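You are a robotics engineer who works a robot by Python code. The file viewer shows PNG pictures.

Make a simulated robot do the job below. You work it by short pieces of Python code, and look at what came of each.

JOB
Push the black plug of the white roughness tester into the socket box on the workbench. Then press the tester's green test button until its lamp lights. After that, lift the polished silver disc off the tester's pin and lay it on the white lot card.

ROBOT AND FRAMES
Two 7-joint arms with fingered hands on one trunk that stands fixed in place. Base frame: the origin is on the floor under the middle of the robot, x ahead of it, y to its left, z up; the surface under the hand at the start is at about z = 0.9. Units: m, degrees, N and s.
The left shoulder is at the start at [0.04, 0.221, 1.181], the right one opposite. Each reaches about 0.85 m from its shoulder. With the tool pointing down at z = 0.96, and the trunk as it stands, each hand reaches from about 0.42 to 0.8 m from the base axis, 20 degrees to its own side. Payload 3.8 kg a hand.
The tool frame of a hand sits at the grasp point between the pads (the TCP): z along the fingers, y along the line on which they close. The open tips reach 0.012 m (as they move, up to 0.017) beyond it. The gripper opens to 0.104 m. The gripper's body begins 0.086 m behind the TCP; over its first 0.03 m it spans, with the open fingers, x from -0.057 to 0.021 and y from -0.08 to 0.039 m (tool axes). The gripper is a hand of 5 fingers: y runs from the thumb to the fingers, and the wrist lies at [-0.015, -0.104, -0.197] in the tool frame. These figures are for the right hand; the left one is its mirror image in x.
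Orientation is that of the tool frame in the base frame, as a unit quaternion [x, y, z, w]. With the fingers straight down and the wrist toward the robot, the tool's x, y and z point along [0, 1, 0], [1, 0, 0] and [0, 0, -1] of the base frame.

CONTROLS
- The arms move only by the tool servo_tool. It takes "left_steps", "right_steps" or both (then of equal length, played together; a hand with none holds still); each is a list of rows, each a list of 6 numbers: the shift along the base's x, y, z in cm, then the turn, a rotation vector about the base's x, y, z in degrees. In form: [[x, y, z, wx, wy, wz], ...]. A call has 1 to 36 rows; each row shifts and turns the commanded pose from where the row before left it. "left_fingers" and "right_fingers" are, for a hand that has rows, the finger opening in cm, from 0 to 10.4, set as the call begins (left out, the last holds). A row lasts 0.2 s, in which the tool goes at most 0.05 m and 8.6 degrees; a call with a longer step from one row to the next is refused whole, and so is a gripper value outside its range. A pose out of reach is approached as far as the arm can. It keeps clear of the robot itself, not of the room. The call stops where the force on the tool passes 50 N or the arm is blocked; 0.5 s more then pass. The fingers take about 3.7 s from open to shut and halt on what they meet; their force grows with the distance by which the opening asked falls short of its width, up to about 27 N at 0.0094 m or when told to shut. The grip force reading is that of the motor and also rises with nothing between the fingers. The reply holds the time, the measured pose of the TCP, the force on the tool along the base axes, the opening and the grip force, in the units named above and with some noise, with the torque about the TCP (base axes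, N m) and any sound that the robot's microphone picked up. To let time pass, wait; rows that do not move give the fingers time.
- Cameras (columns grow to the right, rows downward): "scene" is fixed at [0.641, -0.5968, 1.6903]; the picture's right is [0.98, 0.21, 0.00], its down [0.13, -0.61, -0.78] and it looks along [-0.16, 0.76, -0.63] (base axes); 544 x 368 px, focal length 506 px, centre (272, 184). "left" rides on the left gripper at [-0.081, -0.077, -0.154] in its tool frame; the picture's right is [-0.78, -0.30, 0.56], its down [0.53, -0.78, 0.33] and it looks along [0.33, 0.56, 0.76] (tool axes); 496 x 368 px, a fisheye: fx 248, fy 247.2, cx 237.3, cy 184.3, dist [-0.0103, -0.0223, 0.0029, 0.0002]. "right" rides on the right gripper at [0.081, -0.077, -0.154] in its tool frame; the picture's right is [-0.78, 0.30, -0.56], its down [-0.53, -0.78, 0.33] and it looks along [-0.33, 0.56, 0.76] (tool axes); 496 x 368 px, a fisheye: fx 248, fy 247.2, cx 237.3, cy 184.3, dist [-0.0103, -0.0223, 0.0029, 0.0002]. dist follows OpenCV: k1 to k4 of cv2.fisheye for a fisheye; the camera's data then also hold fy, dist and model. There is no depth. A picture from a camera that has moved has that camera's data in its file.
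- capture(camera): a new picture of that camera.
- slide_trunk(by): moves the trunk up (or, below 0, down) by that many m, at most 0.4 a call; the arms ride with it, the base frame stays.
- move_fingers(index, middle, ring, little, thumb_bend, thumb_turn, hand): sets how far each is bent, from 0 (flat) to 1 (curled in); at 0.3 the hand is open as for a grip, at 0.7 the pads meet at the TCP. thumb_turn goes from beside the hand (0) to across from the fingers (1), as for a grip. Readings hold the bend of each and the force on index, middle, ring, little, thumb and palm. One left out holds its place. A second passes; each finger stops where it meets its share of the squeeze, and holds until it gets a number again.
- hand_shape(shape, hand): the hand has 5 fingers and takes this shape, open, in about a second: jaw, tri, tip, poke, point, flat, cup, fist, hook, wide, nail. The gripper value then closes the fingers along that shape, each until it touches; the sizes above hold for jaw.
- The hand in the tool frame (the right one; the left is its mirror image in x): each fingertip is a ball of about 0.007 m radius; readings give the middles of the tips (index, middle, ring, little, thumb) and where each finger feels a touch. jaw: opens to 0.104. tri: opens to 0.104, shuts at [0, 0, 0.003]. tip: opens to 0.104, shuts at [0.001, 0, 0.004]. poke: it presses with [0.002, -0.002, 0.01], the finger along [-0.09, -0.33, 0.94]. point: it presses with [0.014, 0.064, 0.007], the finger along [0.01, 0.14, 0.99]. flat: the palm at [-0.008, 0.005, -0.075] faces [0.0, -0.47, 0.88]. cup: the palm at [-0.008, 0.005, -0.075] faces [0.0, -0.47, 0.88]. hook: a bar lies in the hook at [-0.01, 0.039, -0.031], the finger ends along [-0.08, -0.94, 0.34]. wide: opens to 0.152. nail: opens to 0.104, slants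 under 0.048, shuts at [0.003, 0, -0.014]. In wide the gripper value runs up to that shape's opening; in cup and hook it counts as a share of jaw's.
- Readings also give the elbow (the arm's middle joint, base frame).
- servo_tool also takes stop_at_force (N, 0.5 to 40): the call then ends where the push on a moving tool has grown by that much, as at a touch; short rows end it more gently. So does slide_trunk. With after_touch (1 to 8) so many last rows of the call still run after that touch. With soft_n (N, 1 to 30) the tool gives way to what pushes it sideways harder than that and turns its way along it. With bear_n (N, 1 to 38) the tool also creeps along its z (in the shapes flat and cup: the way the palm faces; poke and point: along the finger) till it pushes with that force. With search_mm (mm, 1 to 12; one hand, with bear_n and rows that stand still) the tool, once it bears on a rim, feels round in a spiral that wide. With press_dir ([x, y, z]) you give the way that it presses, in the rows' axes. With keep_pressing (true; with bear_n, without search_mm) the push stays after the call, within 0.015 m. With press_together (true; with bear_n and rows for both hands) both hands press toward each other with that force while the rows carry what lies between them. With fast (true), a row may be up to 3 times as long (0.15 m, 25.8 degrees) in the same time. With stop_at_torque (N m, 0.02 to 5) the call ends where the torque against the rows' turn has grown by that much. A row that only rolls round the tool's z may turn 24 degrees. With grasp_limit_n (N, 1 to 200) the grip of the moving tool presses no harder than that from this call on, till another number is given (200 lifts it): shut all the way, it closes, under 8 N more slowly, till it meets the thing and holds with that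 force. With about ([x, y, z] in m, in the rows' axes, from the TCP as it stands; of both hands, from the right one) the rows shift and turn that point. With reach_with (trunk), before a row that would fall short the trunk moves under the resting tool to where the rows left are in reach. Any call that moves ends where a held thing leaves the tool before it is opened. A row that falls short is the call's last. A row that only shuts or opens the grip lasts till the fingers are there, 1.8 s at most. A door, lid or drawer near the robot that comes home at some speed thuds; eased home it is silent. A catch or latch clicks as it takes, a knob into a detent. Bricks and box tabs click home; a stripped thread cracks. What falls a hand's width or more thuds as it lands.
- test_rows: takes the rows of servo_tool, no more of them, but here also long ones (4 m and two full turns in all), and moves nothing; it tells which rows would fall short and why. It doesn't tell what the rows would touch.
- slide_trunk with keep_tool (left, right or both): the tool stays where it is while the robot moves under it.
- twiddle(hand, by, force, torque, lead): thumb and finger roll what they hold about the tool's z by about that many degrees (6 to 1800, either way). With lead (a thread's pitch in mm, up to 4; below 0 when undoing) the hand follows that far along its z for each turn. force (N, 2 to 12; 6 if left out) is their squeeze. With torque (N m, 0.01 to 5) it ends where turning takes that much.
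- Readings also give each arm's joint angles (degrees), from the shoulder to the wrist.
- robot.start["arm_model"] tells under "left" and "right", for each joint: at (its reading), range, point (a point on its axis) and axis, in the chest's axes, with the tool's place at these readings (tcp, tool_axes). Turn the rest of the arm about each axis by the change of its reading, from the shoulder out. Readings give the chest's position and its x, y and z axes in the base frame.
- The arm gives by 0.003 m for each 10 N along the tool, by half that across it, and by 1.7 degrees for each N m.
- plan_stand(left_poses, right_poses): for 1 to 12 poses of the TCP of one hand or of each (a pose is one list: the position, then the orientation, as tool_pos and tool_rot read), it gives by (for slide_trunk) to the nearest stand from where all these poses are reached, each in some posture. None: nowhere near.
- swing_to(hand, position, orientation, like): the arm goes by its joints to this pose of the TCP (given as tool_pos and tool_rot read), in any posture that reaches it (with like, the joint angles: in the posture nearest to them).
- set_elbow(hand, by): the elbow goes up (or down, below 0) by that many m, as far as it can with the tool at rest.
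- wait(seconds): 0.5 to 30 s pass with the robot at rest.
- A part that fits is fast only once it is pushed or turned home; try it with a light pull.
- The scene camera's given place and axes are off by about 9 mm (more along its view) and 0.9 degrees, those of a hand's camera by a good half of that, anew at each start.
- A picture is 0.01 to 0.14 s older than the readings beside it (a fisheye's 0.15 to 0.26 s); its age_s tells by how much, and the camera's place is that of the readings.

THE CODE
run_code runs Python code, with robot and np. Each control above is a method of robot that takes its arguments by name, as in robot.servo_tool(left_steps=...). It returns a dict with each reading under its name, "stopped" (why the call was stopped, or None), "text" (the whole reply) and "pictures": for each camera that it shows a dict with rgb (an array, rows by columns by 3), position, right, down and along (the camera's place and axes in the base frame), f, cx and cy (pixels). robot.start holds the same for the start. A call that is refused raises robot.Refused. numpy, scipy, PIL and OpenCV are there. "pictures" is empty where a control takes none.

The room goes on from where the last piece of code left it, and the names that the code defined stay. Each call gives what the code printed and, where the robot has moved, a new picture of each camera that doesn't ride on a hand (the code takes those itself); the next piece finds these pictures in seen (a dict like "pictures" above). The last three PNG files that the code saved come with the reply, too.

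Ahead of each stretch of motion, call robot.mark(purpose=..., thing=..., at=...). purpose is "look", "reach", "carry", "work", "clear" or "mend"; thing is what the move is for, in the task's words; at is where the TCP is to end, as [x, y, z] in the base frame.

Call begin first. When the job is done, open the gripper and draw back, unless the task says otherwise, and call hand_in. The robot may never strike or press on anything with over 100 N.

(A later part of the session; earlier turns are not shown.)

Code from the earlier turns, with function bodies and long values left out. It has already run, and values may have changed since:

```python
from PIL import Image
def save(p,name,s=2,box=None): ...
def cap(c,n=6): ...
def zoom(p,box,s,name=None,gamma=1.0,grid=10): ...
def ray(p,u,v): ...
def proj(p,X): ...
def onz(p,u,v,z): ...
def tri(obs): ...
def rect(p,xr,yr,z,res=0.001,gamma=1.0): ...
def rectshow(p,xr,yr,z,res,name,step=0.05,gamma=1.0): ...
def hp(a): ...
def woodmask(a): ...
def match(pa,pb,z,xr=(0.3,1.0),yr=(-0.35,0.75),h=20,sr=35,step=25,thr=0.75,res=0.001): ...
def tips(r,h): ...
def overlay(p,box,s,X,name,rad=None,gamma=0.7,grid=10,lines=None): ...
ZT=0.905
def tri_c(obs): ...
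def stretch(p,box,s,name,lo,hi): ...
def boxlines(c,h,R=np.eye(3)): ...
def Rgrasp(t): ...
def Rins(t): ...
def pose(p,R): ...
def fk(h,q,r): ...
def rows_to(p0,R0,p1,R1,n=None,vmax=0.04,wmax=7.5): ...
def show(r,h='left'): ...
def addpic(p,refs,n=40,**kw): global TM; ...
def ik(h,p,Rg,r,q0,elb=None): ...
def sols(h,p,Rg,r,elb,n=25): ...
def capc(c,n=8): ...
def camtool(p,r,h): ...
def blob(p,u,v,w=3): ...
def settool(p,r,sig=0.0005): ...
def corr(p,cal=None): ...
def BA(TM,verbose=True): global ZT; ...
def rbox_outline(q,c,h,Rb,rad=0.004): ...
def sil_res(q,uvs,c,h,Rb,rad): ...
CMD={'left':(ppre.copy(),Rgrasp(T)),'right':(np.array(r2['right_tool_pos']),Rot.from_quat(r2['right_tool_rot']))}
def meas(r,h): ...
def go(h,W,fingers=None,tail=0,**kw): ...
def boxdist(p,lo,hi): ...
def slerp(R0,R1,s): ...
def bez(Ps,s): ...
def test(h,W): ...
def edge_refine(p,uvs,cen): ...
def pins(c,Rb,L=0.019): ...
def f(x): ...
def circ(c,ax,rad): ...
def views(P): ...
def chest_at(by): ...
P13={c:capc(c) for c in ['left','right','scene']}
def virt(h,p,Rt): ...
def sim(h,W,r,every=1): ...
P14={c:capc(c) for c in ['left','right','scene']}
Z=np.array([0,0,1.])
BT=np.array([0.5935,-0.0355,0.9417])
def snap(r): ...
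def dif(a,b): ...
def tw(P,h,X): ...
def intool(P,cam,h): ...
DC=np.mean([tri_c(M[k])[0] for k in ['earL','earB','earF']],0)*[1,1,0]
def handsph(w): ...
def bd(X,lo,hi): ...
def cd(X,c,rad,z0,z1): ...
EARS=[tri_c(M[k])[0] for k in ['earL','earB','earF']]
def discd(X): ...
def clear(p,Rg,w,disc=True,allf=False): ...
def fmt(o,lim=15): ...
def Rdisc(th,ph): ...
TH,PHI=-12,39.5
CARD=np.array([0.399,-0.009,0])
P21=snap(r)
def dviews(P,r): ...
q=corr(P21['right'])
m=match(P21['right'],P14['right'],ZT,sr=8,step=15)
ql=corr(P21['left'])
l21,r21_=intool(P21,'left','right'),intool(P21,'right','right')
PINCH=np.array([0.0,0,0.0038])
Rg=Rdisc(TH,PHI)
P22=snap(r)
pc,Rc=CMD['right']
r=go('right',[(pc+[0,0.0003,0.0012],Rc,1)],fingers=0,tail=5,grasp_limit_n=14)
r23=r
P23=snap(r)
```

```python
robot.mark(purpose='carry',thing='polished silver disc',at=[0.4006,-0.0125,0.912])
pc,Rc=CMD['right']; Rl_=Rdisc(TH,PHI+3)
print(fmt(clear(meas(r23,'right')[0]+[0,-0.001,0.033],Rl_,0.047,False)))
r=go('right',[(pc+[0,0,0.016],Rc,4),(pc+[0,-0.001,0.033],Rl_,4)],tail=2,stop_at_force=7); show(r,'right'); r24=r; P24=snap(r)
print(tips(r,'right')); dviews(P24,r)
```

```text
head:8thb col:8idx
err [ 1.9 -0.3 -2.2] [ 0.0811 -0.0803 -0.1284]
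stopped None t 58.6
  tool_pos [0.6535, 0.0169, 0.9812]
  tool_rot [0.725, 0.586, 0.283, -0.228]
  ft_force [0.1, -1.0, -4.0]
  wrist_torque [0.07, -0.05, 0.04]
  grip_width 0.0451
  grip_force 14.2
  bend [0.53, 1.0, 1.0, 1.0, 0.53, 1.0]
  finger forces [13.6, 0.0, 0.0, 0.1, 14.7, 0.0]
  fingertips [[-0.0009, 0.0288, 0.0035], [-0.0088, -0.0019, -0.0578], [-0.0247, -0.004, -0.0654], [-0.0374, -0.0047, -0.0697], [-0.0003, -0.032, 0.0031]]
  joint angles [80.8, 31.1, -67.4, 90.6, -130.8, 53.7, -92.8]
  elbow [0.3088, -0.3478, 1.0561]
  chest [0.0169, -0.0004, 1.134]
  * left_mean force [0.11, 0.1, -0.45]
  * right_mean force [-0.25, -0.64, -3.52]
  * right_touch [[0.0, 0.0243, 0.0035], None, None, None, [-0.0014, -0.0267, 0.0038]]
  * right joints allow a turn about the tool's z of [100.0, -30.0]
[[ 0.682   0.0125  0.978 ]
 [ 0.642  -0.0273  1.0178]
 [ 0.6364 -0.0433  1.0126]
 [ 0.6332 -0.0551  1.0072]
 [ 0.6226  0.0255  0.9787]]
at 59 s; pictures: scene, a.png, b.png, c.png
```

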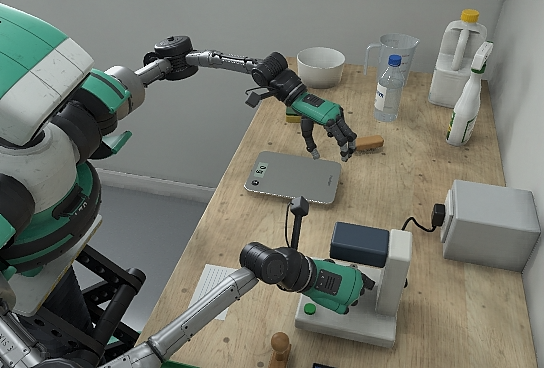

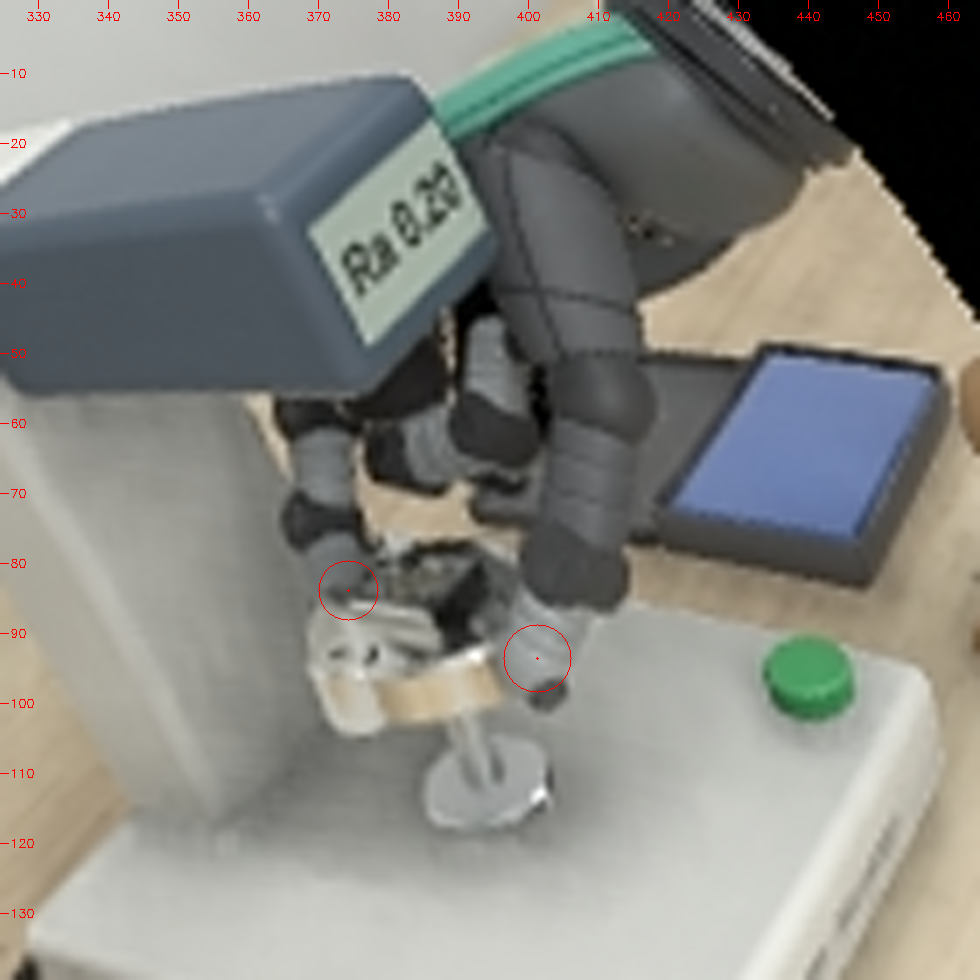

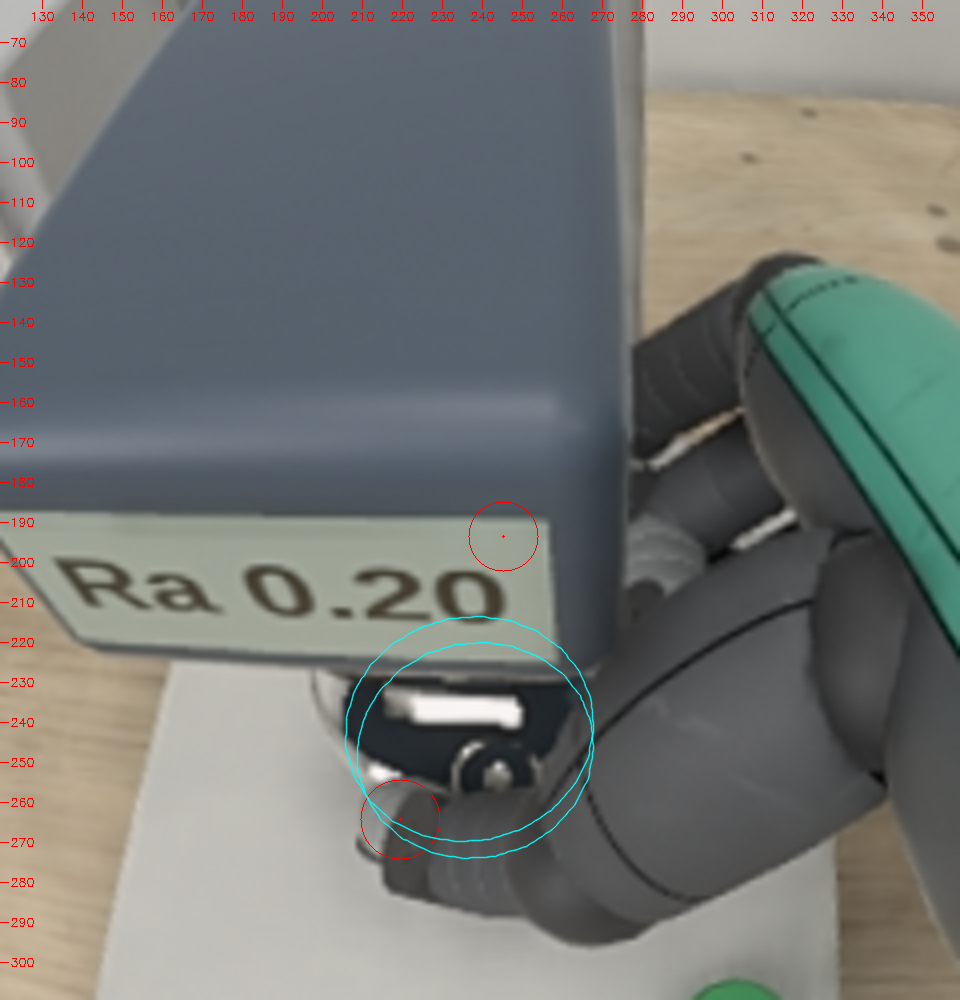

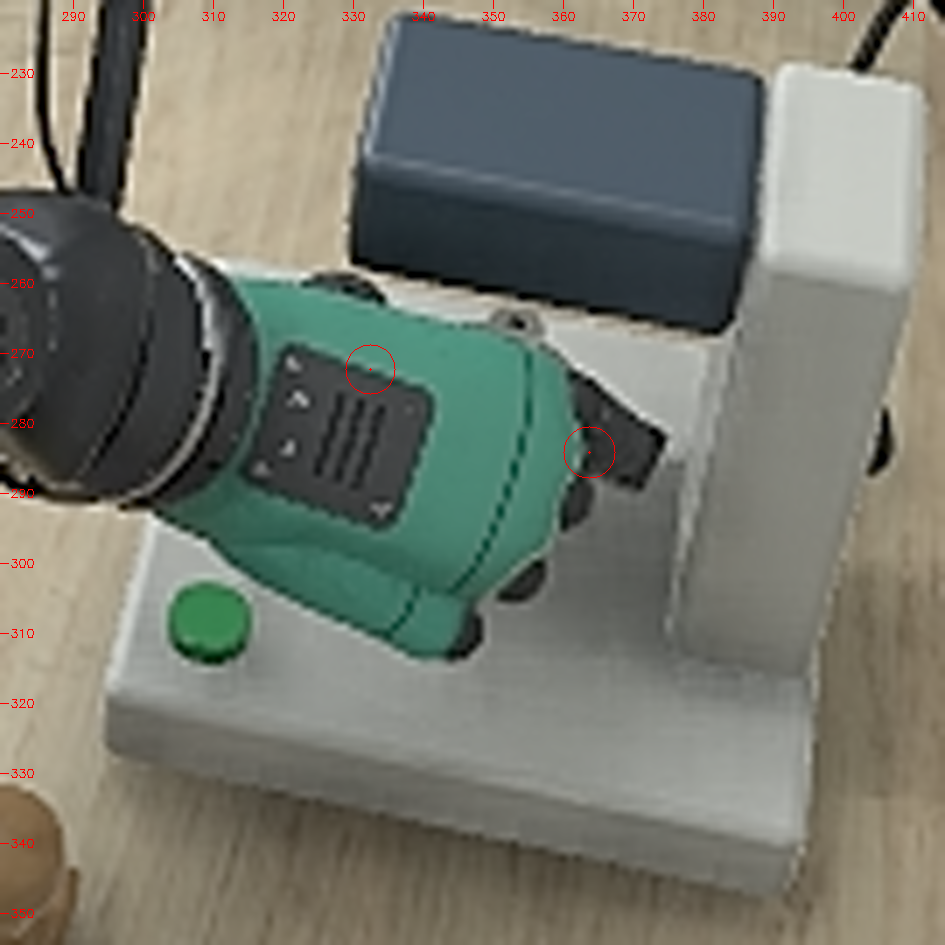

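```python
print(tri_c([(P24['left'],376,93),(P24['scene'],353,266)]),tri_c([(P23['left'],381.5,112.8),(P23['scene'],351.3,277)]))
pc,Rc=CMD['right']; off=pc-meas(r24,'right')[0]
Rc2=Rdisc(25,PHI-0.5)
p23,R23=meas(r23,'right'); dloc=R23.inv().apply(DC+Z*0.938-p23); print(dloc)
pcard=CARD+Z*0.8995-Rc2.apply(dloc); print(pcard,fmt(clear(pcard,Rc2,0.047,False)))
a=pc+[-0.001,-0.004,0.005]; b=pc+[-0.005,-0.012,0.009]
N=16; Wc=[(a,Rc,1),(b,Rc,1)]
for i in range(1,N+1):
    u=i/N; s=0.5*u+0.5*(3*u*u-2*u**3)
    Wc.append((bez([b,b+[-0.03,-0.035,0.012],[0.42,-0.015,1.0],pcard+off+Z*0.022],s),slerp(Rc,Rc2,np.clip((u-0.25)/0.65,0,1)),1))
pp=pc
for p,Rr,_ in Wc:
    print(p-off,round(np.linalg.norm(p-pp),3),fmt(clear(p-off,Rr,0.047,False),25)); pp=p
sim('right',Wc,r24,4); test('right',Wc)
```

```text
(array([0.6567, 0.0422, 0.986 ]), [[-1.1, -0.2], [-0.8, 0.4]]) (array([0.6577, 0.0454, 0.9522]), [[-0.5, -0.1], [-0.3, 0.2]])
[-0.0055 -0.0007  0.0108]
[ 0.4007 -0.011   0.9113] table:2thb
[0.6525 0.0129 0.9862] 0.006 head:9thb col:10idx lens:22thb
[0.6485 0.0049 0.9902] 0.01 head:14thb col:14idx
[0.6445 0.0012 0.9915] 0.006 head:18thb col:18idx
[ 0.6376 -0.0029  0.9929] 0.008 head:23idx
[ 0.6271 -0.007   0.9942] 0.011 
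[ 0.6125 -0.0108  0.9951] 0.015 
[ 0.5939 -0.0138  0.9955] 0.019 
[ 0.5718 -0.016   0.995 ] 0.022 
[ 0.5472 -0.0173  0.9933] 0.025 stamp:24lit
[ 0.5213 -0.0178  0.9904] 0.026 
[ 0.4956 -0.0175  0.9861] 0.026 
[ 0.4714 -0.0167  0.9805] 0.025 
[ 0.4501 -0.0156  0.9735] 0.022 
[ 0.4325 -0.0144  0.9655] 0.019 
[ 0.419  -0.0133  0.957 ] 0.016 
[ 0.4096 -0.0123  0.9483] 0.013 
[ 0.4038 -0.0115  0.9402] 0.01 
[ 0.4007 -0.011   0.9333] 0.008 table:24thb
[ 0.6357 -0.0026  0.9951] [  81.   36.  -66.   96. -129.   56.  -92.] elb [ 0.2995 -0.3703  1.0587] wr [ 0.5036 -0.122   1.1303] 0.0
[ 0.5699 -0.0157  0.9972] [  78.   46.  -65.  110. -124.   55.  -96.] elb [ 0.2691 -0.4117  1.0598] wr [ 0.4533 -0.149   1.1338] 0.0
[ 0.4695 -0.0164  0.9827] [  75.   57.  -65.  126. -114.   50. -106.] elb [ 0.2266 -0.4516  1.0633] wr [ 0.3885 -0.171   1.1224] 0.0
[ 0.4077 -0.012   0.9505] [  71.   61.  -67.  130. -104.   45. -123.] elb [ 0.2064 -0.4643  1.0599] wr [ 0.3663 -0.1785  1.094 ] 0.0
[ 0.3988 -0.0107  0.9355] [  69.   62.  -68.  131. -105.   44. -125.] elb [ 0.2028 -0.4654  1.0557] wr [ 0.3616 -0.1779  1.0794] 0.0
every row is in reach
right fingertips at the last pose, as now bent (base frame): [[0.426, 0.004, 0.932], [0.417, -0.051, 0.974], [0.423, -0.068, 0.97], [0.427, -0.079, 0.966], [0.371, -0.023, 0.932]]
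at 59 s; pictures: scene
```

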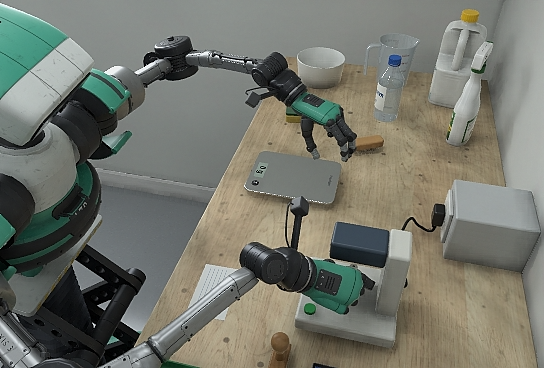

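```python
r=go('right',Wc[:3],stop_at_force=4); print(r['stopped'],r['right_ft_force'],r['right_grip_width'],r['right_finger forces'])
if not r['stopped'] and r['right_grip_width']>0.04:
    r=go('right',Wc[3:],tail=2)
show(r,'right'); r25=r; P25=snap(r)
pm,Rm=P25['right']['tool']; db=pm+Rm.apply(dloc); dn=(Rm*R23.inv()).apply(Z); print(db,dn)
ears=[pm+(Rm*R23.inv()).apply(e-p23) for e in EARS]
overlay(corr(P25['right']),(100,120,380,330),4,ears+[CARD+Z*.899],'a.png',gamma=.8,lines=[circ(db,dn,.026),circ(db+dn*.012,dn,.026)])
overlay(corr(P25['scene']),(150,230,290,360),7,ears,'b.png',gamma=.8)
save(P25['left'],'c.png',2)
```

```text
err [ 1.78   -0.3292  0.2419] [ 0.0139  0.0026 -0.1023]
None [0.7, 0.6, -2.9] 0.0451 [13.6, 0.1, 0.0, 0.1, 13.6, 0.0]
err [ 1.6882  1.0083 -0.0278] [ 0.1366  0.1928 -0.2461]
stopped None t 63.4
  tool_pos [0.4005, -0.0097, 0.9355]
  tool_rot [0.508, 0.793, 0.18, -0.283]
  ft_force [-0.8, 0.1, -2.2]
  wrist_torque [0.01, 0.0, 0.01]
  grip_width 0.0451
  grip_force 13.7
  bend [0.52, 1.0, 1.0, 1.0, 0.53, 1.0]
  finger forces [13.6, 0.0, 0.0, 0.1, 13.5, 0.0]
  fingertips [[-0.0009, 0.0288, 0.0035], [-0.0088, -0.0019, -0.0578], [-0.0247, -0.004, -0.0654], [-0.0374, -0.0047, -0.0697], [-0.0003, -0.032, 0.0031]]
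  joint angles [68.0, 61.5, -66.9, 130.9, -105.1, 44.0, -125.0]
  elbow [0.2016, -0.4654, 1.0529]
  chest [0.0165, -0.0004, 1.134]
  * left_mean force [-0.3, -0.03, 0.1]
  * right_mean force [0.48, 0.16, -2.62]
  * right_touch [[0.0, 0.0251, 0.0038], None, None, None, [-0.0015, -0.0273, 0.0029]]
  * right joints allow a turn about the tool's z of [330.0, -20.0]
[ 0.3988 -0.0076  0.9237] [0.0008 0.0074 1.    ]
at 63 s; pictures: scene, a.png, b.png, c.png
```

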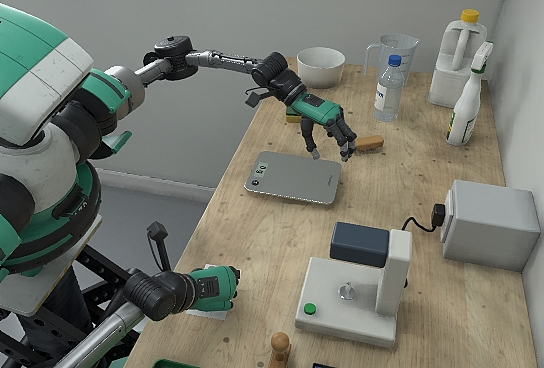

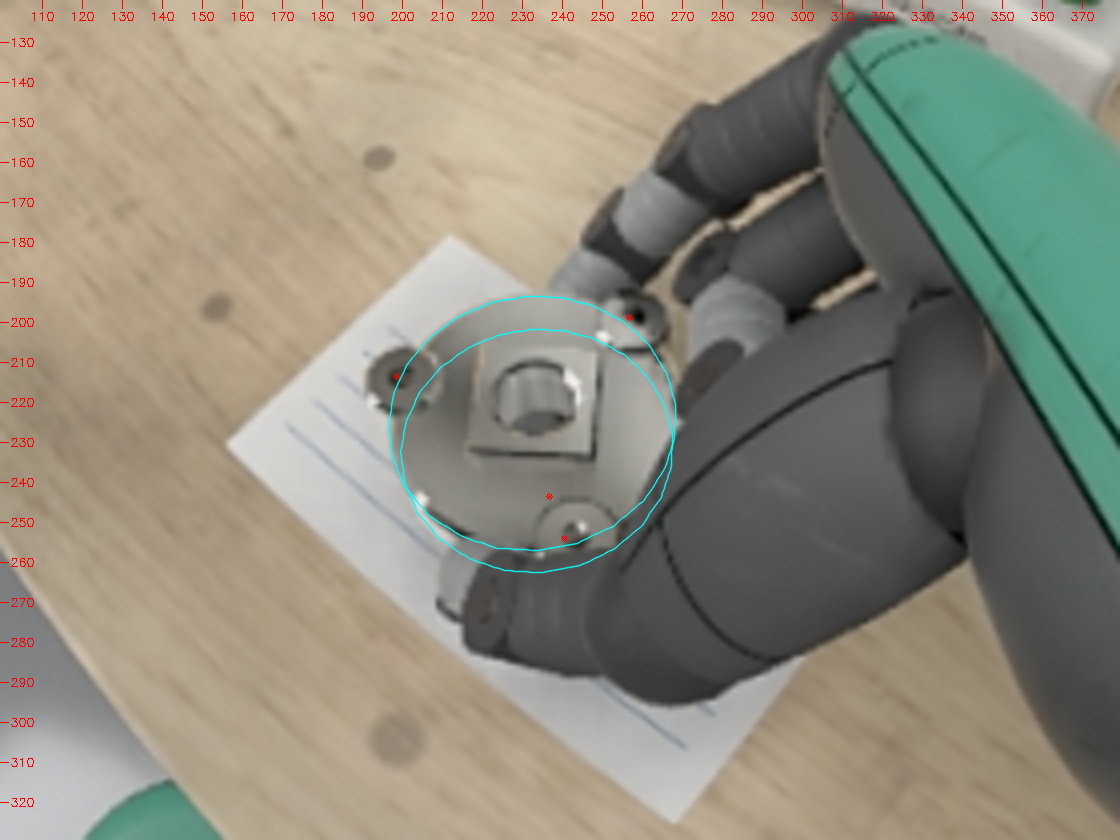

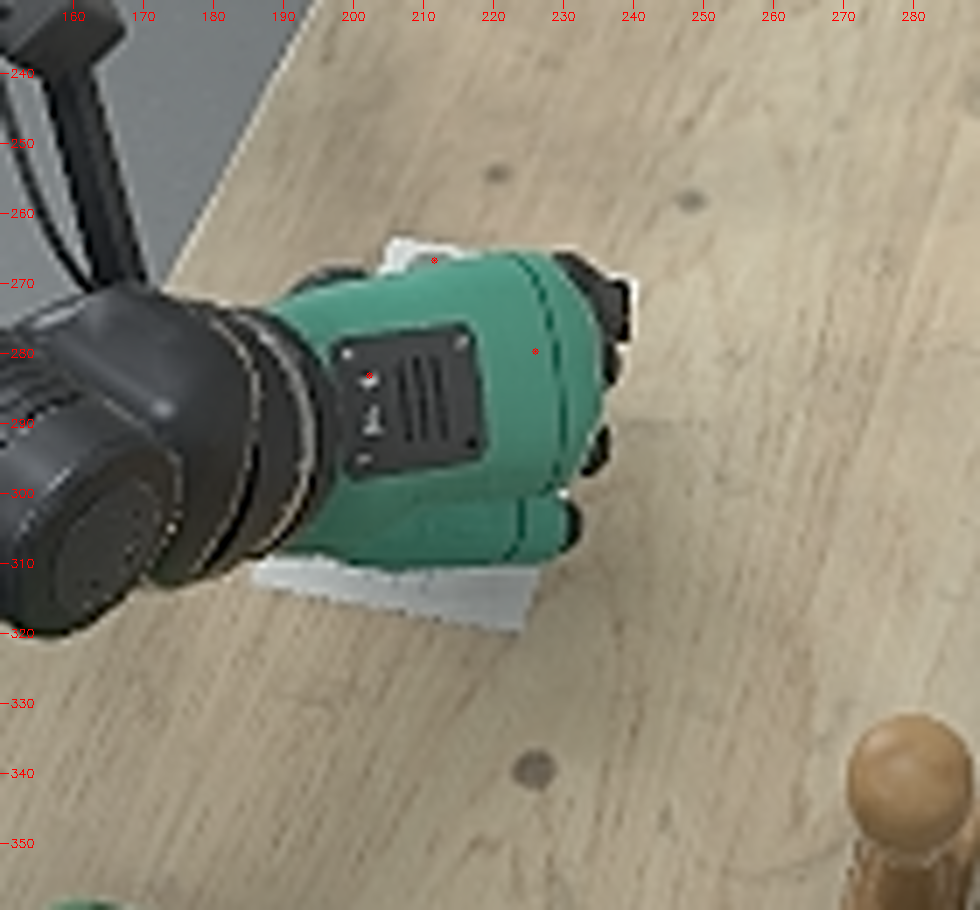

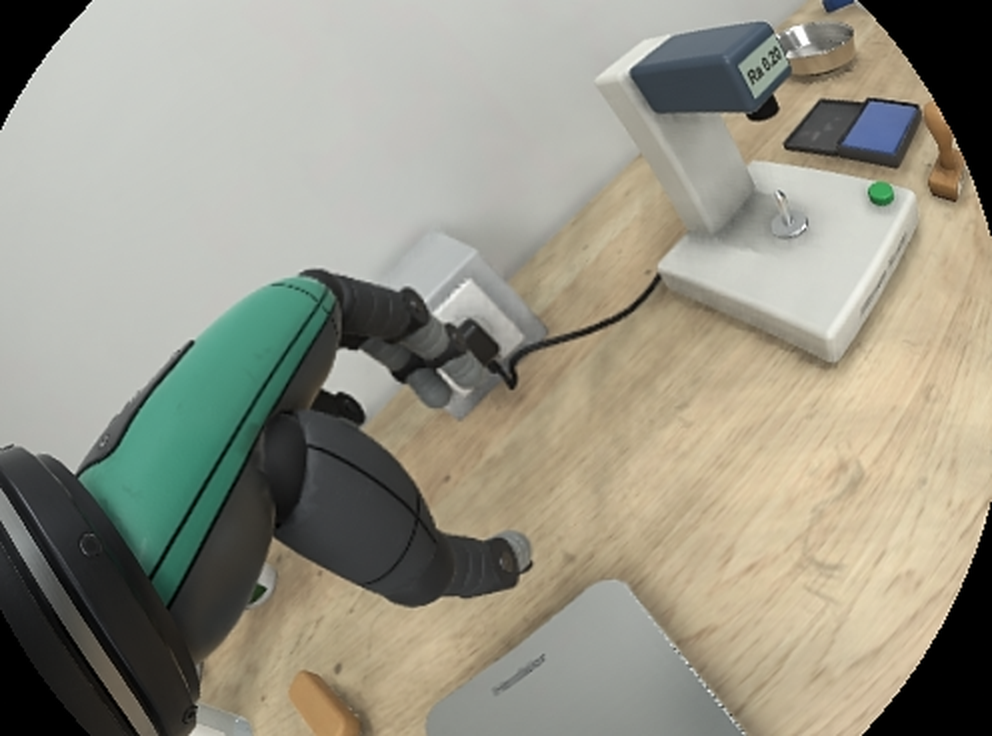

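```python
q=corr(P25['right']); print([onz(q,u,v,ZT) for u,v in [(156,230),(212,178),(268,325)]])
pc,Rc=CMD['right']
r=go('right',[(pc+[0,-0.001,-0.018],Rc,4),(pc+[0,-0.001,-0.030],Rc,12)],stop_at_force=3.5); show(r,'right'); r26=r; P26=snap(r)
zoom(P26['right'],(100,100,380,330),4,'a.png',.8)
```

```text
[array([0.3589, 0.0547, 0.8989]), array([0.435 , 0.0571, 0.8989]), array([ 0.363 , -0.0733,  0.8989])]
err [1.7882 0.7083 7.2722] [ 0.1366  0.1928 -0.2461]
stopped stopped in row 11 (right hand): the force on the tool changed by as much as was asked; the commanded pose now lies on the row's line, as far along as the tool got t 66.2
  tool_pos [0.4006, -0.011, 0.9128]
  tool_rot [0.508, 0.793, 0.18, -0.283]
  ft_force [0.2, 0.2, -1.7]
  wrist_torque [-0.01, -0.03, -0.03]
  grip_width 0.0446
  grip_force 14.2
  bend [0.53, 1.0, 1.0, 1.0, 0.53, 1.0]
  finger forces [14.2, 0.0, 0.1, 0.1, 13.8, 0.0]
  fingertips [[-0.0009, 0.0288, 0.0035], [-0.0088, -0.0019, -0.0578], [-0.0247, -0.004, -0.0654], [-0.0374, -0.0047, -0.0697], [-0.0009, -0.0315, 0.0033]]
  joint angles [65.6, 61.3, -68.3, 129.9, -107.6, 41.7, -125.9]
  elbow [0.2022, -0.4647, 1.0444]
  chest [0.0164, -0.0004, 1.134]
  * right_touch [[-0.0008, 0.0255, 0.0031], None, None, None, [-0.0006, -0.0275, 0.0031]]
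  * right joints allow a turn about the tool's z of [330.0, -20.0]
  * stopped in row 11 (right hand) the force on the tool changed by as much as was asked; the commanded pose now lies on the row's line, as far along as the tool got
at 66 s; pictures: scene, a.png
```

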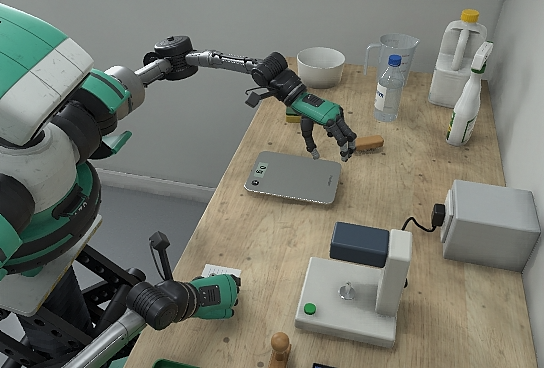

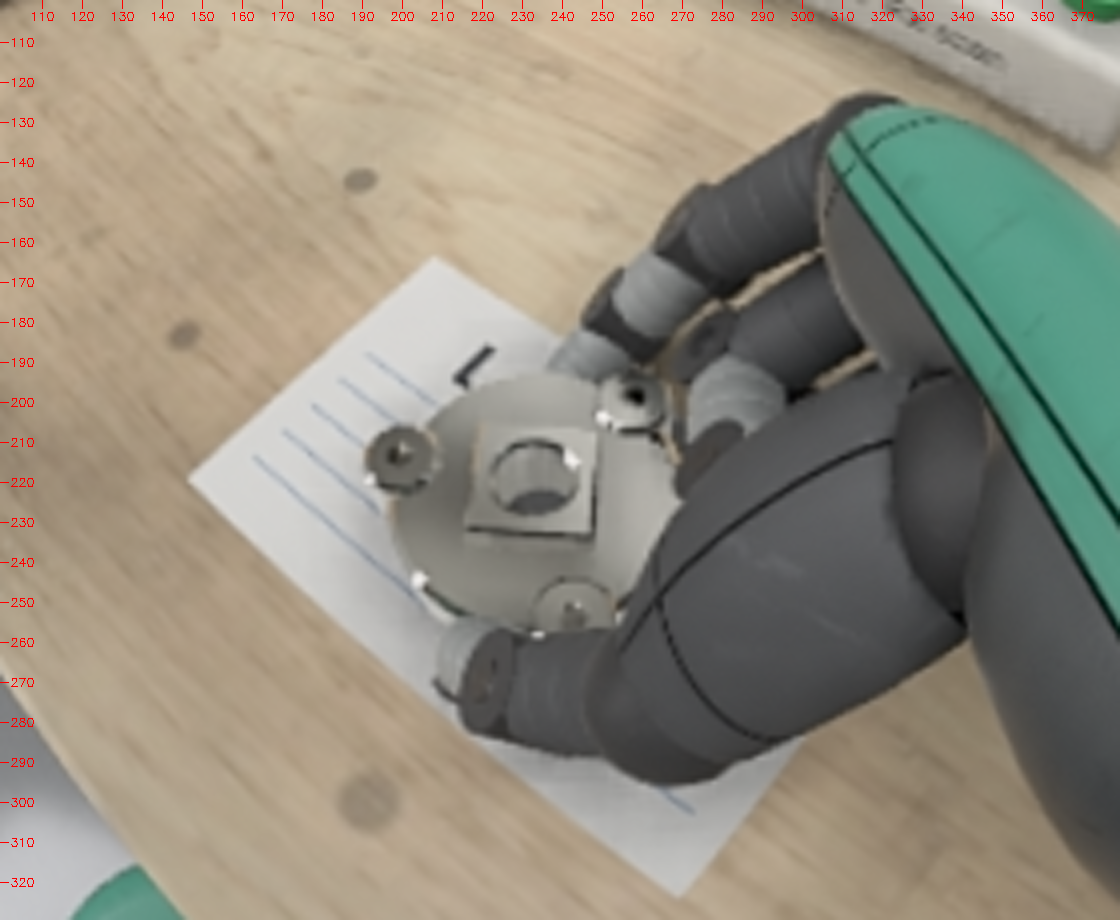

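```python
pc,Rc=CMD['right']; pend=np.array([0.44,-0.10,1.03])
Wd=[(pc+[0,-0.001,0.008],Rc,1),(pc+[0.001,-0.003,0.02],Rc,1)]+[(bez([pc+[0.001,-0.003,0.02],pc+[0.005,-0.015,0.075],pend],i/7),Rc,1) for i in range(1,8)]
test('right',Wd); sim('right',Wd,r26,4)
robot.mark(purpose='clear',thing='polished silver disc',at=pend.tolist())
r=robot.servo_tool(right_steps=[[0]*6],right_fingers=7.0); print(r['right_grip_width'],r['right_finger forces'],r['right_ft_force'],r['stopped'],r.get('heard'))
assert r['right_grip_width']>0.06
r=go('right',Wd); show(r,'right'); r27=r; P27=snap(r)
save(P27['right'],'a.png',2.5); save(P27['scene'],'b.png',2.5); 
Image.fromarray(np.hstack([zoom(p['scene'],(425,198,452,232),14,None,0.8,5) for p in (P13,P14,P27)])).save('c.png')
```

```text
every row is in reach
right fingertips at the last pose, as now bent (base frame): [[0.465, -0.086, 1.027], [0.457, -0.141, 1.069], [0.462, -0.158, 1.065], [0.466, -0.169, 1.061], [0.41, -0.112, 1.027]]
[ 0.4064 -0.0259  0.9632] [  71.   63.  -64.  130.  -98.   46. -128.] elb [ 0.197  -0.471   1.0652] wr [ 0.3689 -0.1932  1.1067] 0.0
[ 0.4308 -0.0801  1.0177] [  74.   69.  -57.  125.  -80.   52. -141.] elb [ 0.1777 -0.4855  1.0885] wr [ 0.3933 -0.2475  1.1612] 0.0
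[ 0.44 -0.1   1.03] [  75.   70.  -55.  122.  -76.   55. -145.] elb [ 0.1723 -0.4886  1.0931] wr [ 0.4025 -0.2673  1.1736] 0.0
0.0714 [0.1, 0.0, 0.1, 0.0, 0.0, 0.0] [0.4, 0.0, -0.1] None None
err [-1.1 -0.9 -1.6] [0. 0. 0.]
stopped None t 70.6
  tool_pos [0.4389, -0.1009, 1.0284]
  tool_rot [0.508, 0.793, 0.18, -0.283]
  ft_force [-0.3, -0.1, 0.3]
  wrist_torque [-0.02, -0.01, -0.02]
  grip_width 0.0714
  grip_force 0.2
  bend [0.43, 0.93, 0.95, 0.96, 0.42, 1.0]
  finger forces [0.0, 0.0, 0.0, 0.1, 0.1, 0.1]
  fingertips [[-0.0016, 0.0425, 0.0042], [-0.009, -0.0036, -0.0465], [-0.025, -0.0078, -0.0553], [-0.0354, -0.0078, -0.0624], [0.0005, -0.0433, 0.0032]]
  joint angles [73.8, 70.8, -54.0, 122.6, -75.6, 54.5, -145.0]
  elbow [0.1698, -0.4856, 1.0934]
  chest [0.0164, -0.0003, 1.134]
  * right joints allow a turn about the tool's z of [350.0, -20.0]
at 71 s; pictures: scene, a.png, b.png, c.png
```

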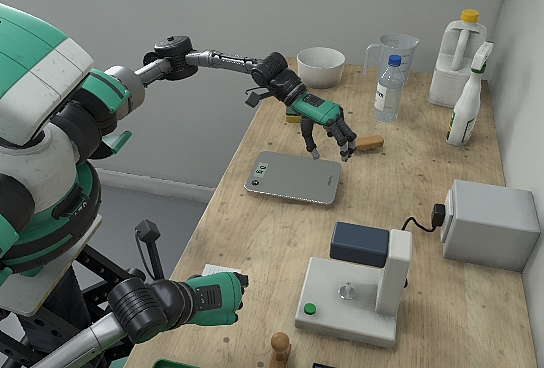

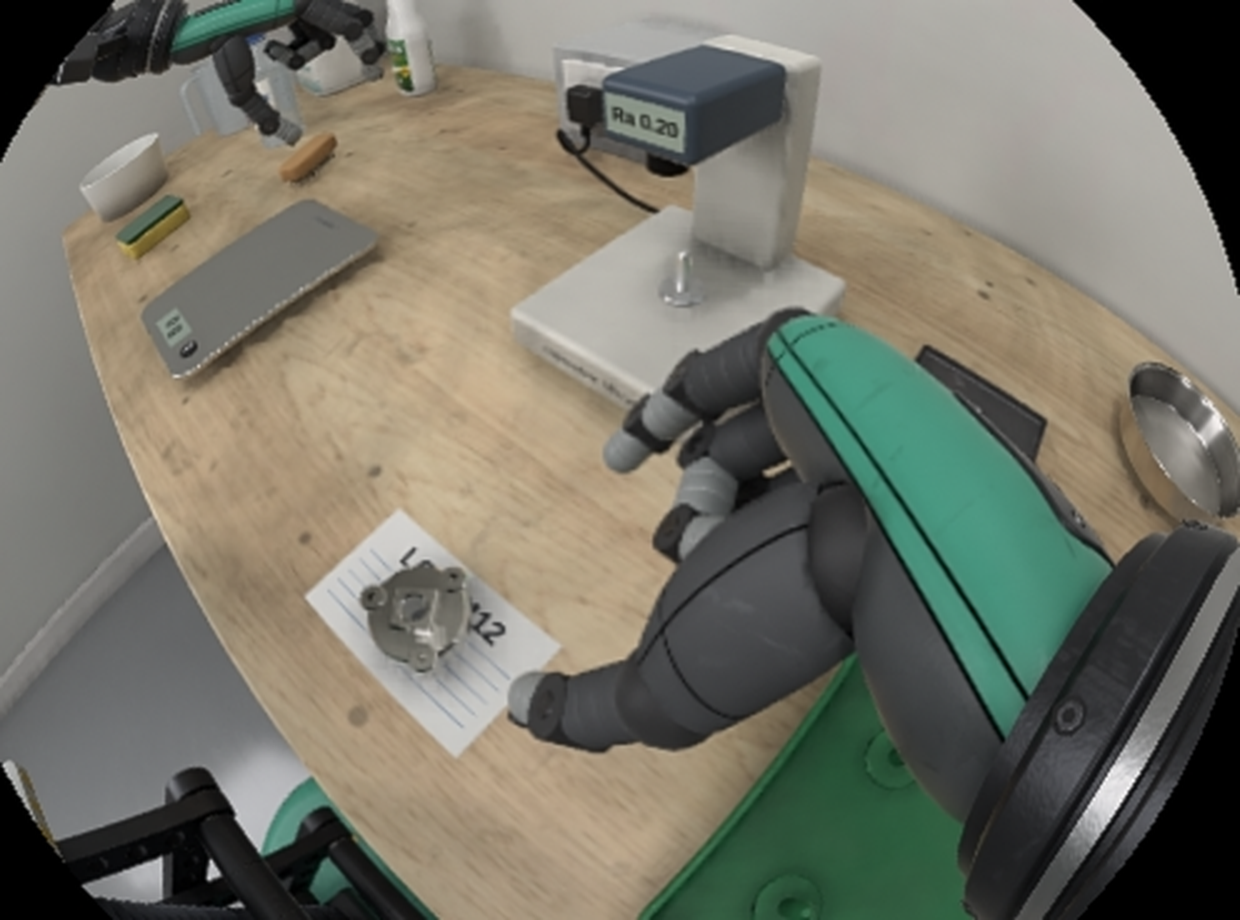

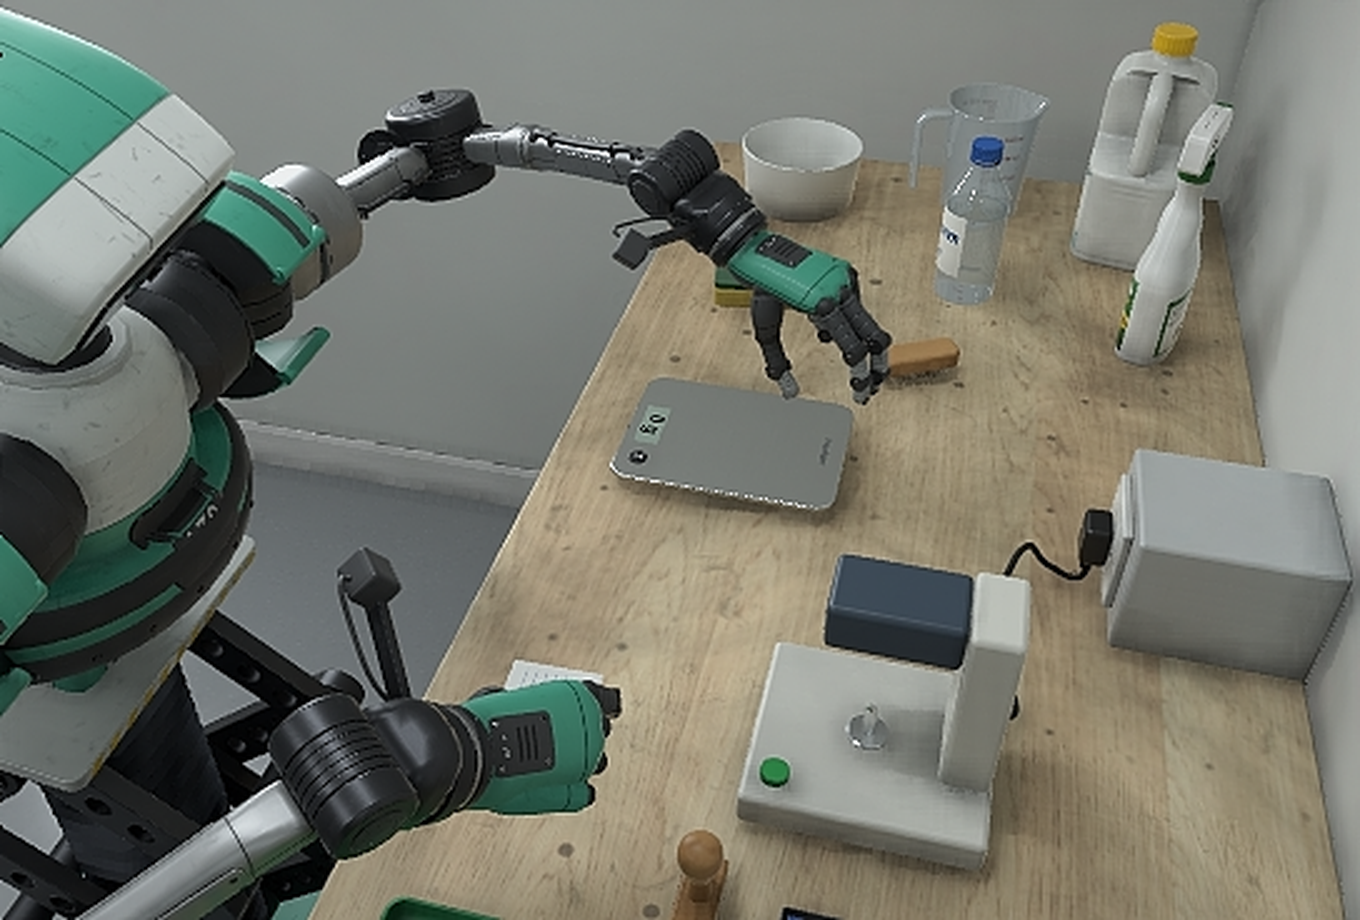

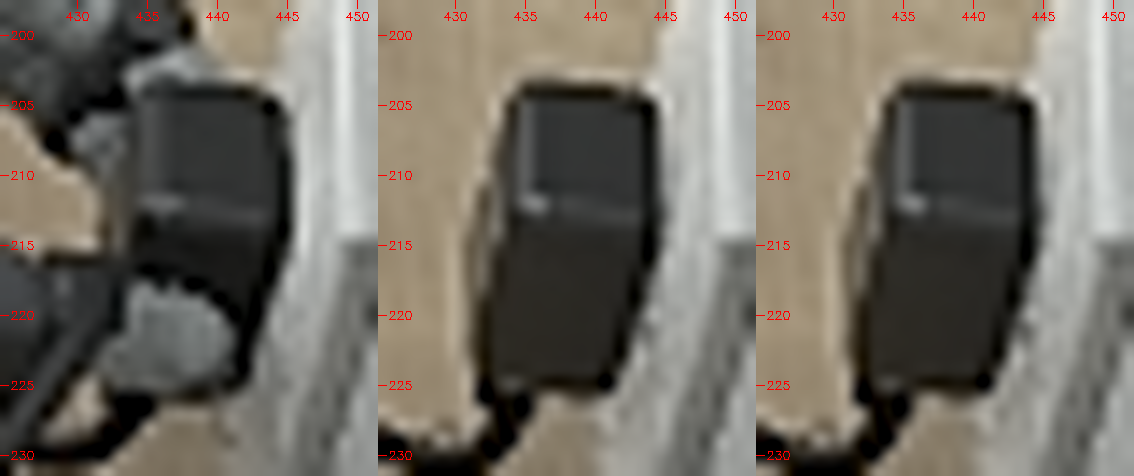

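Request:
hand_in()

```text
Handed in.
```

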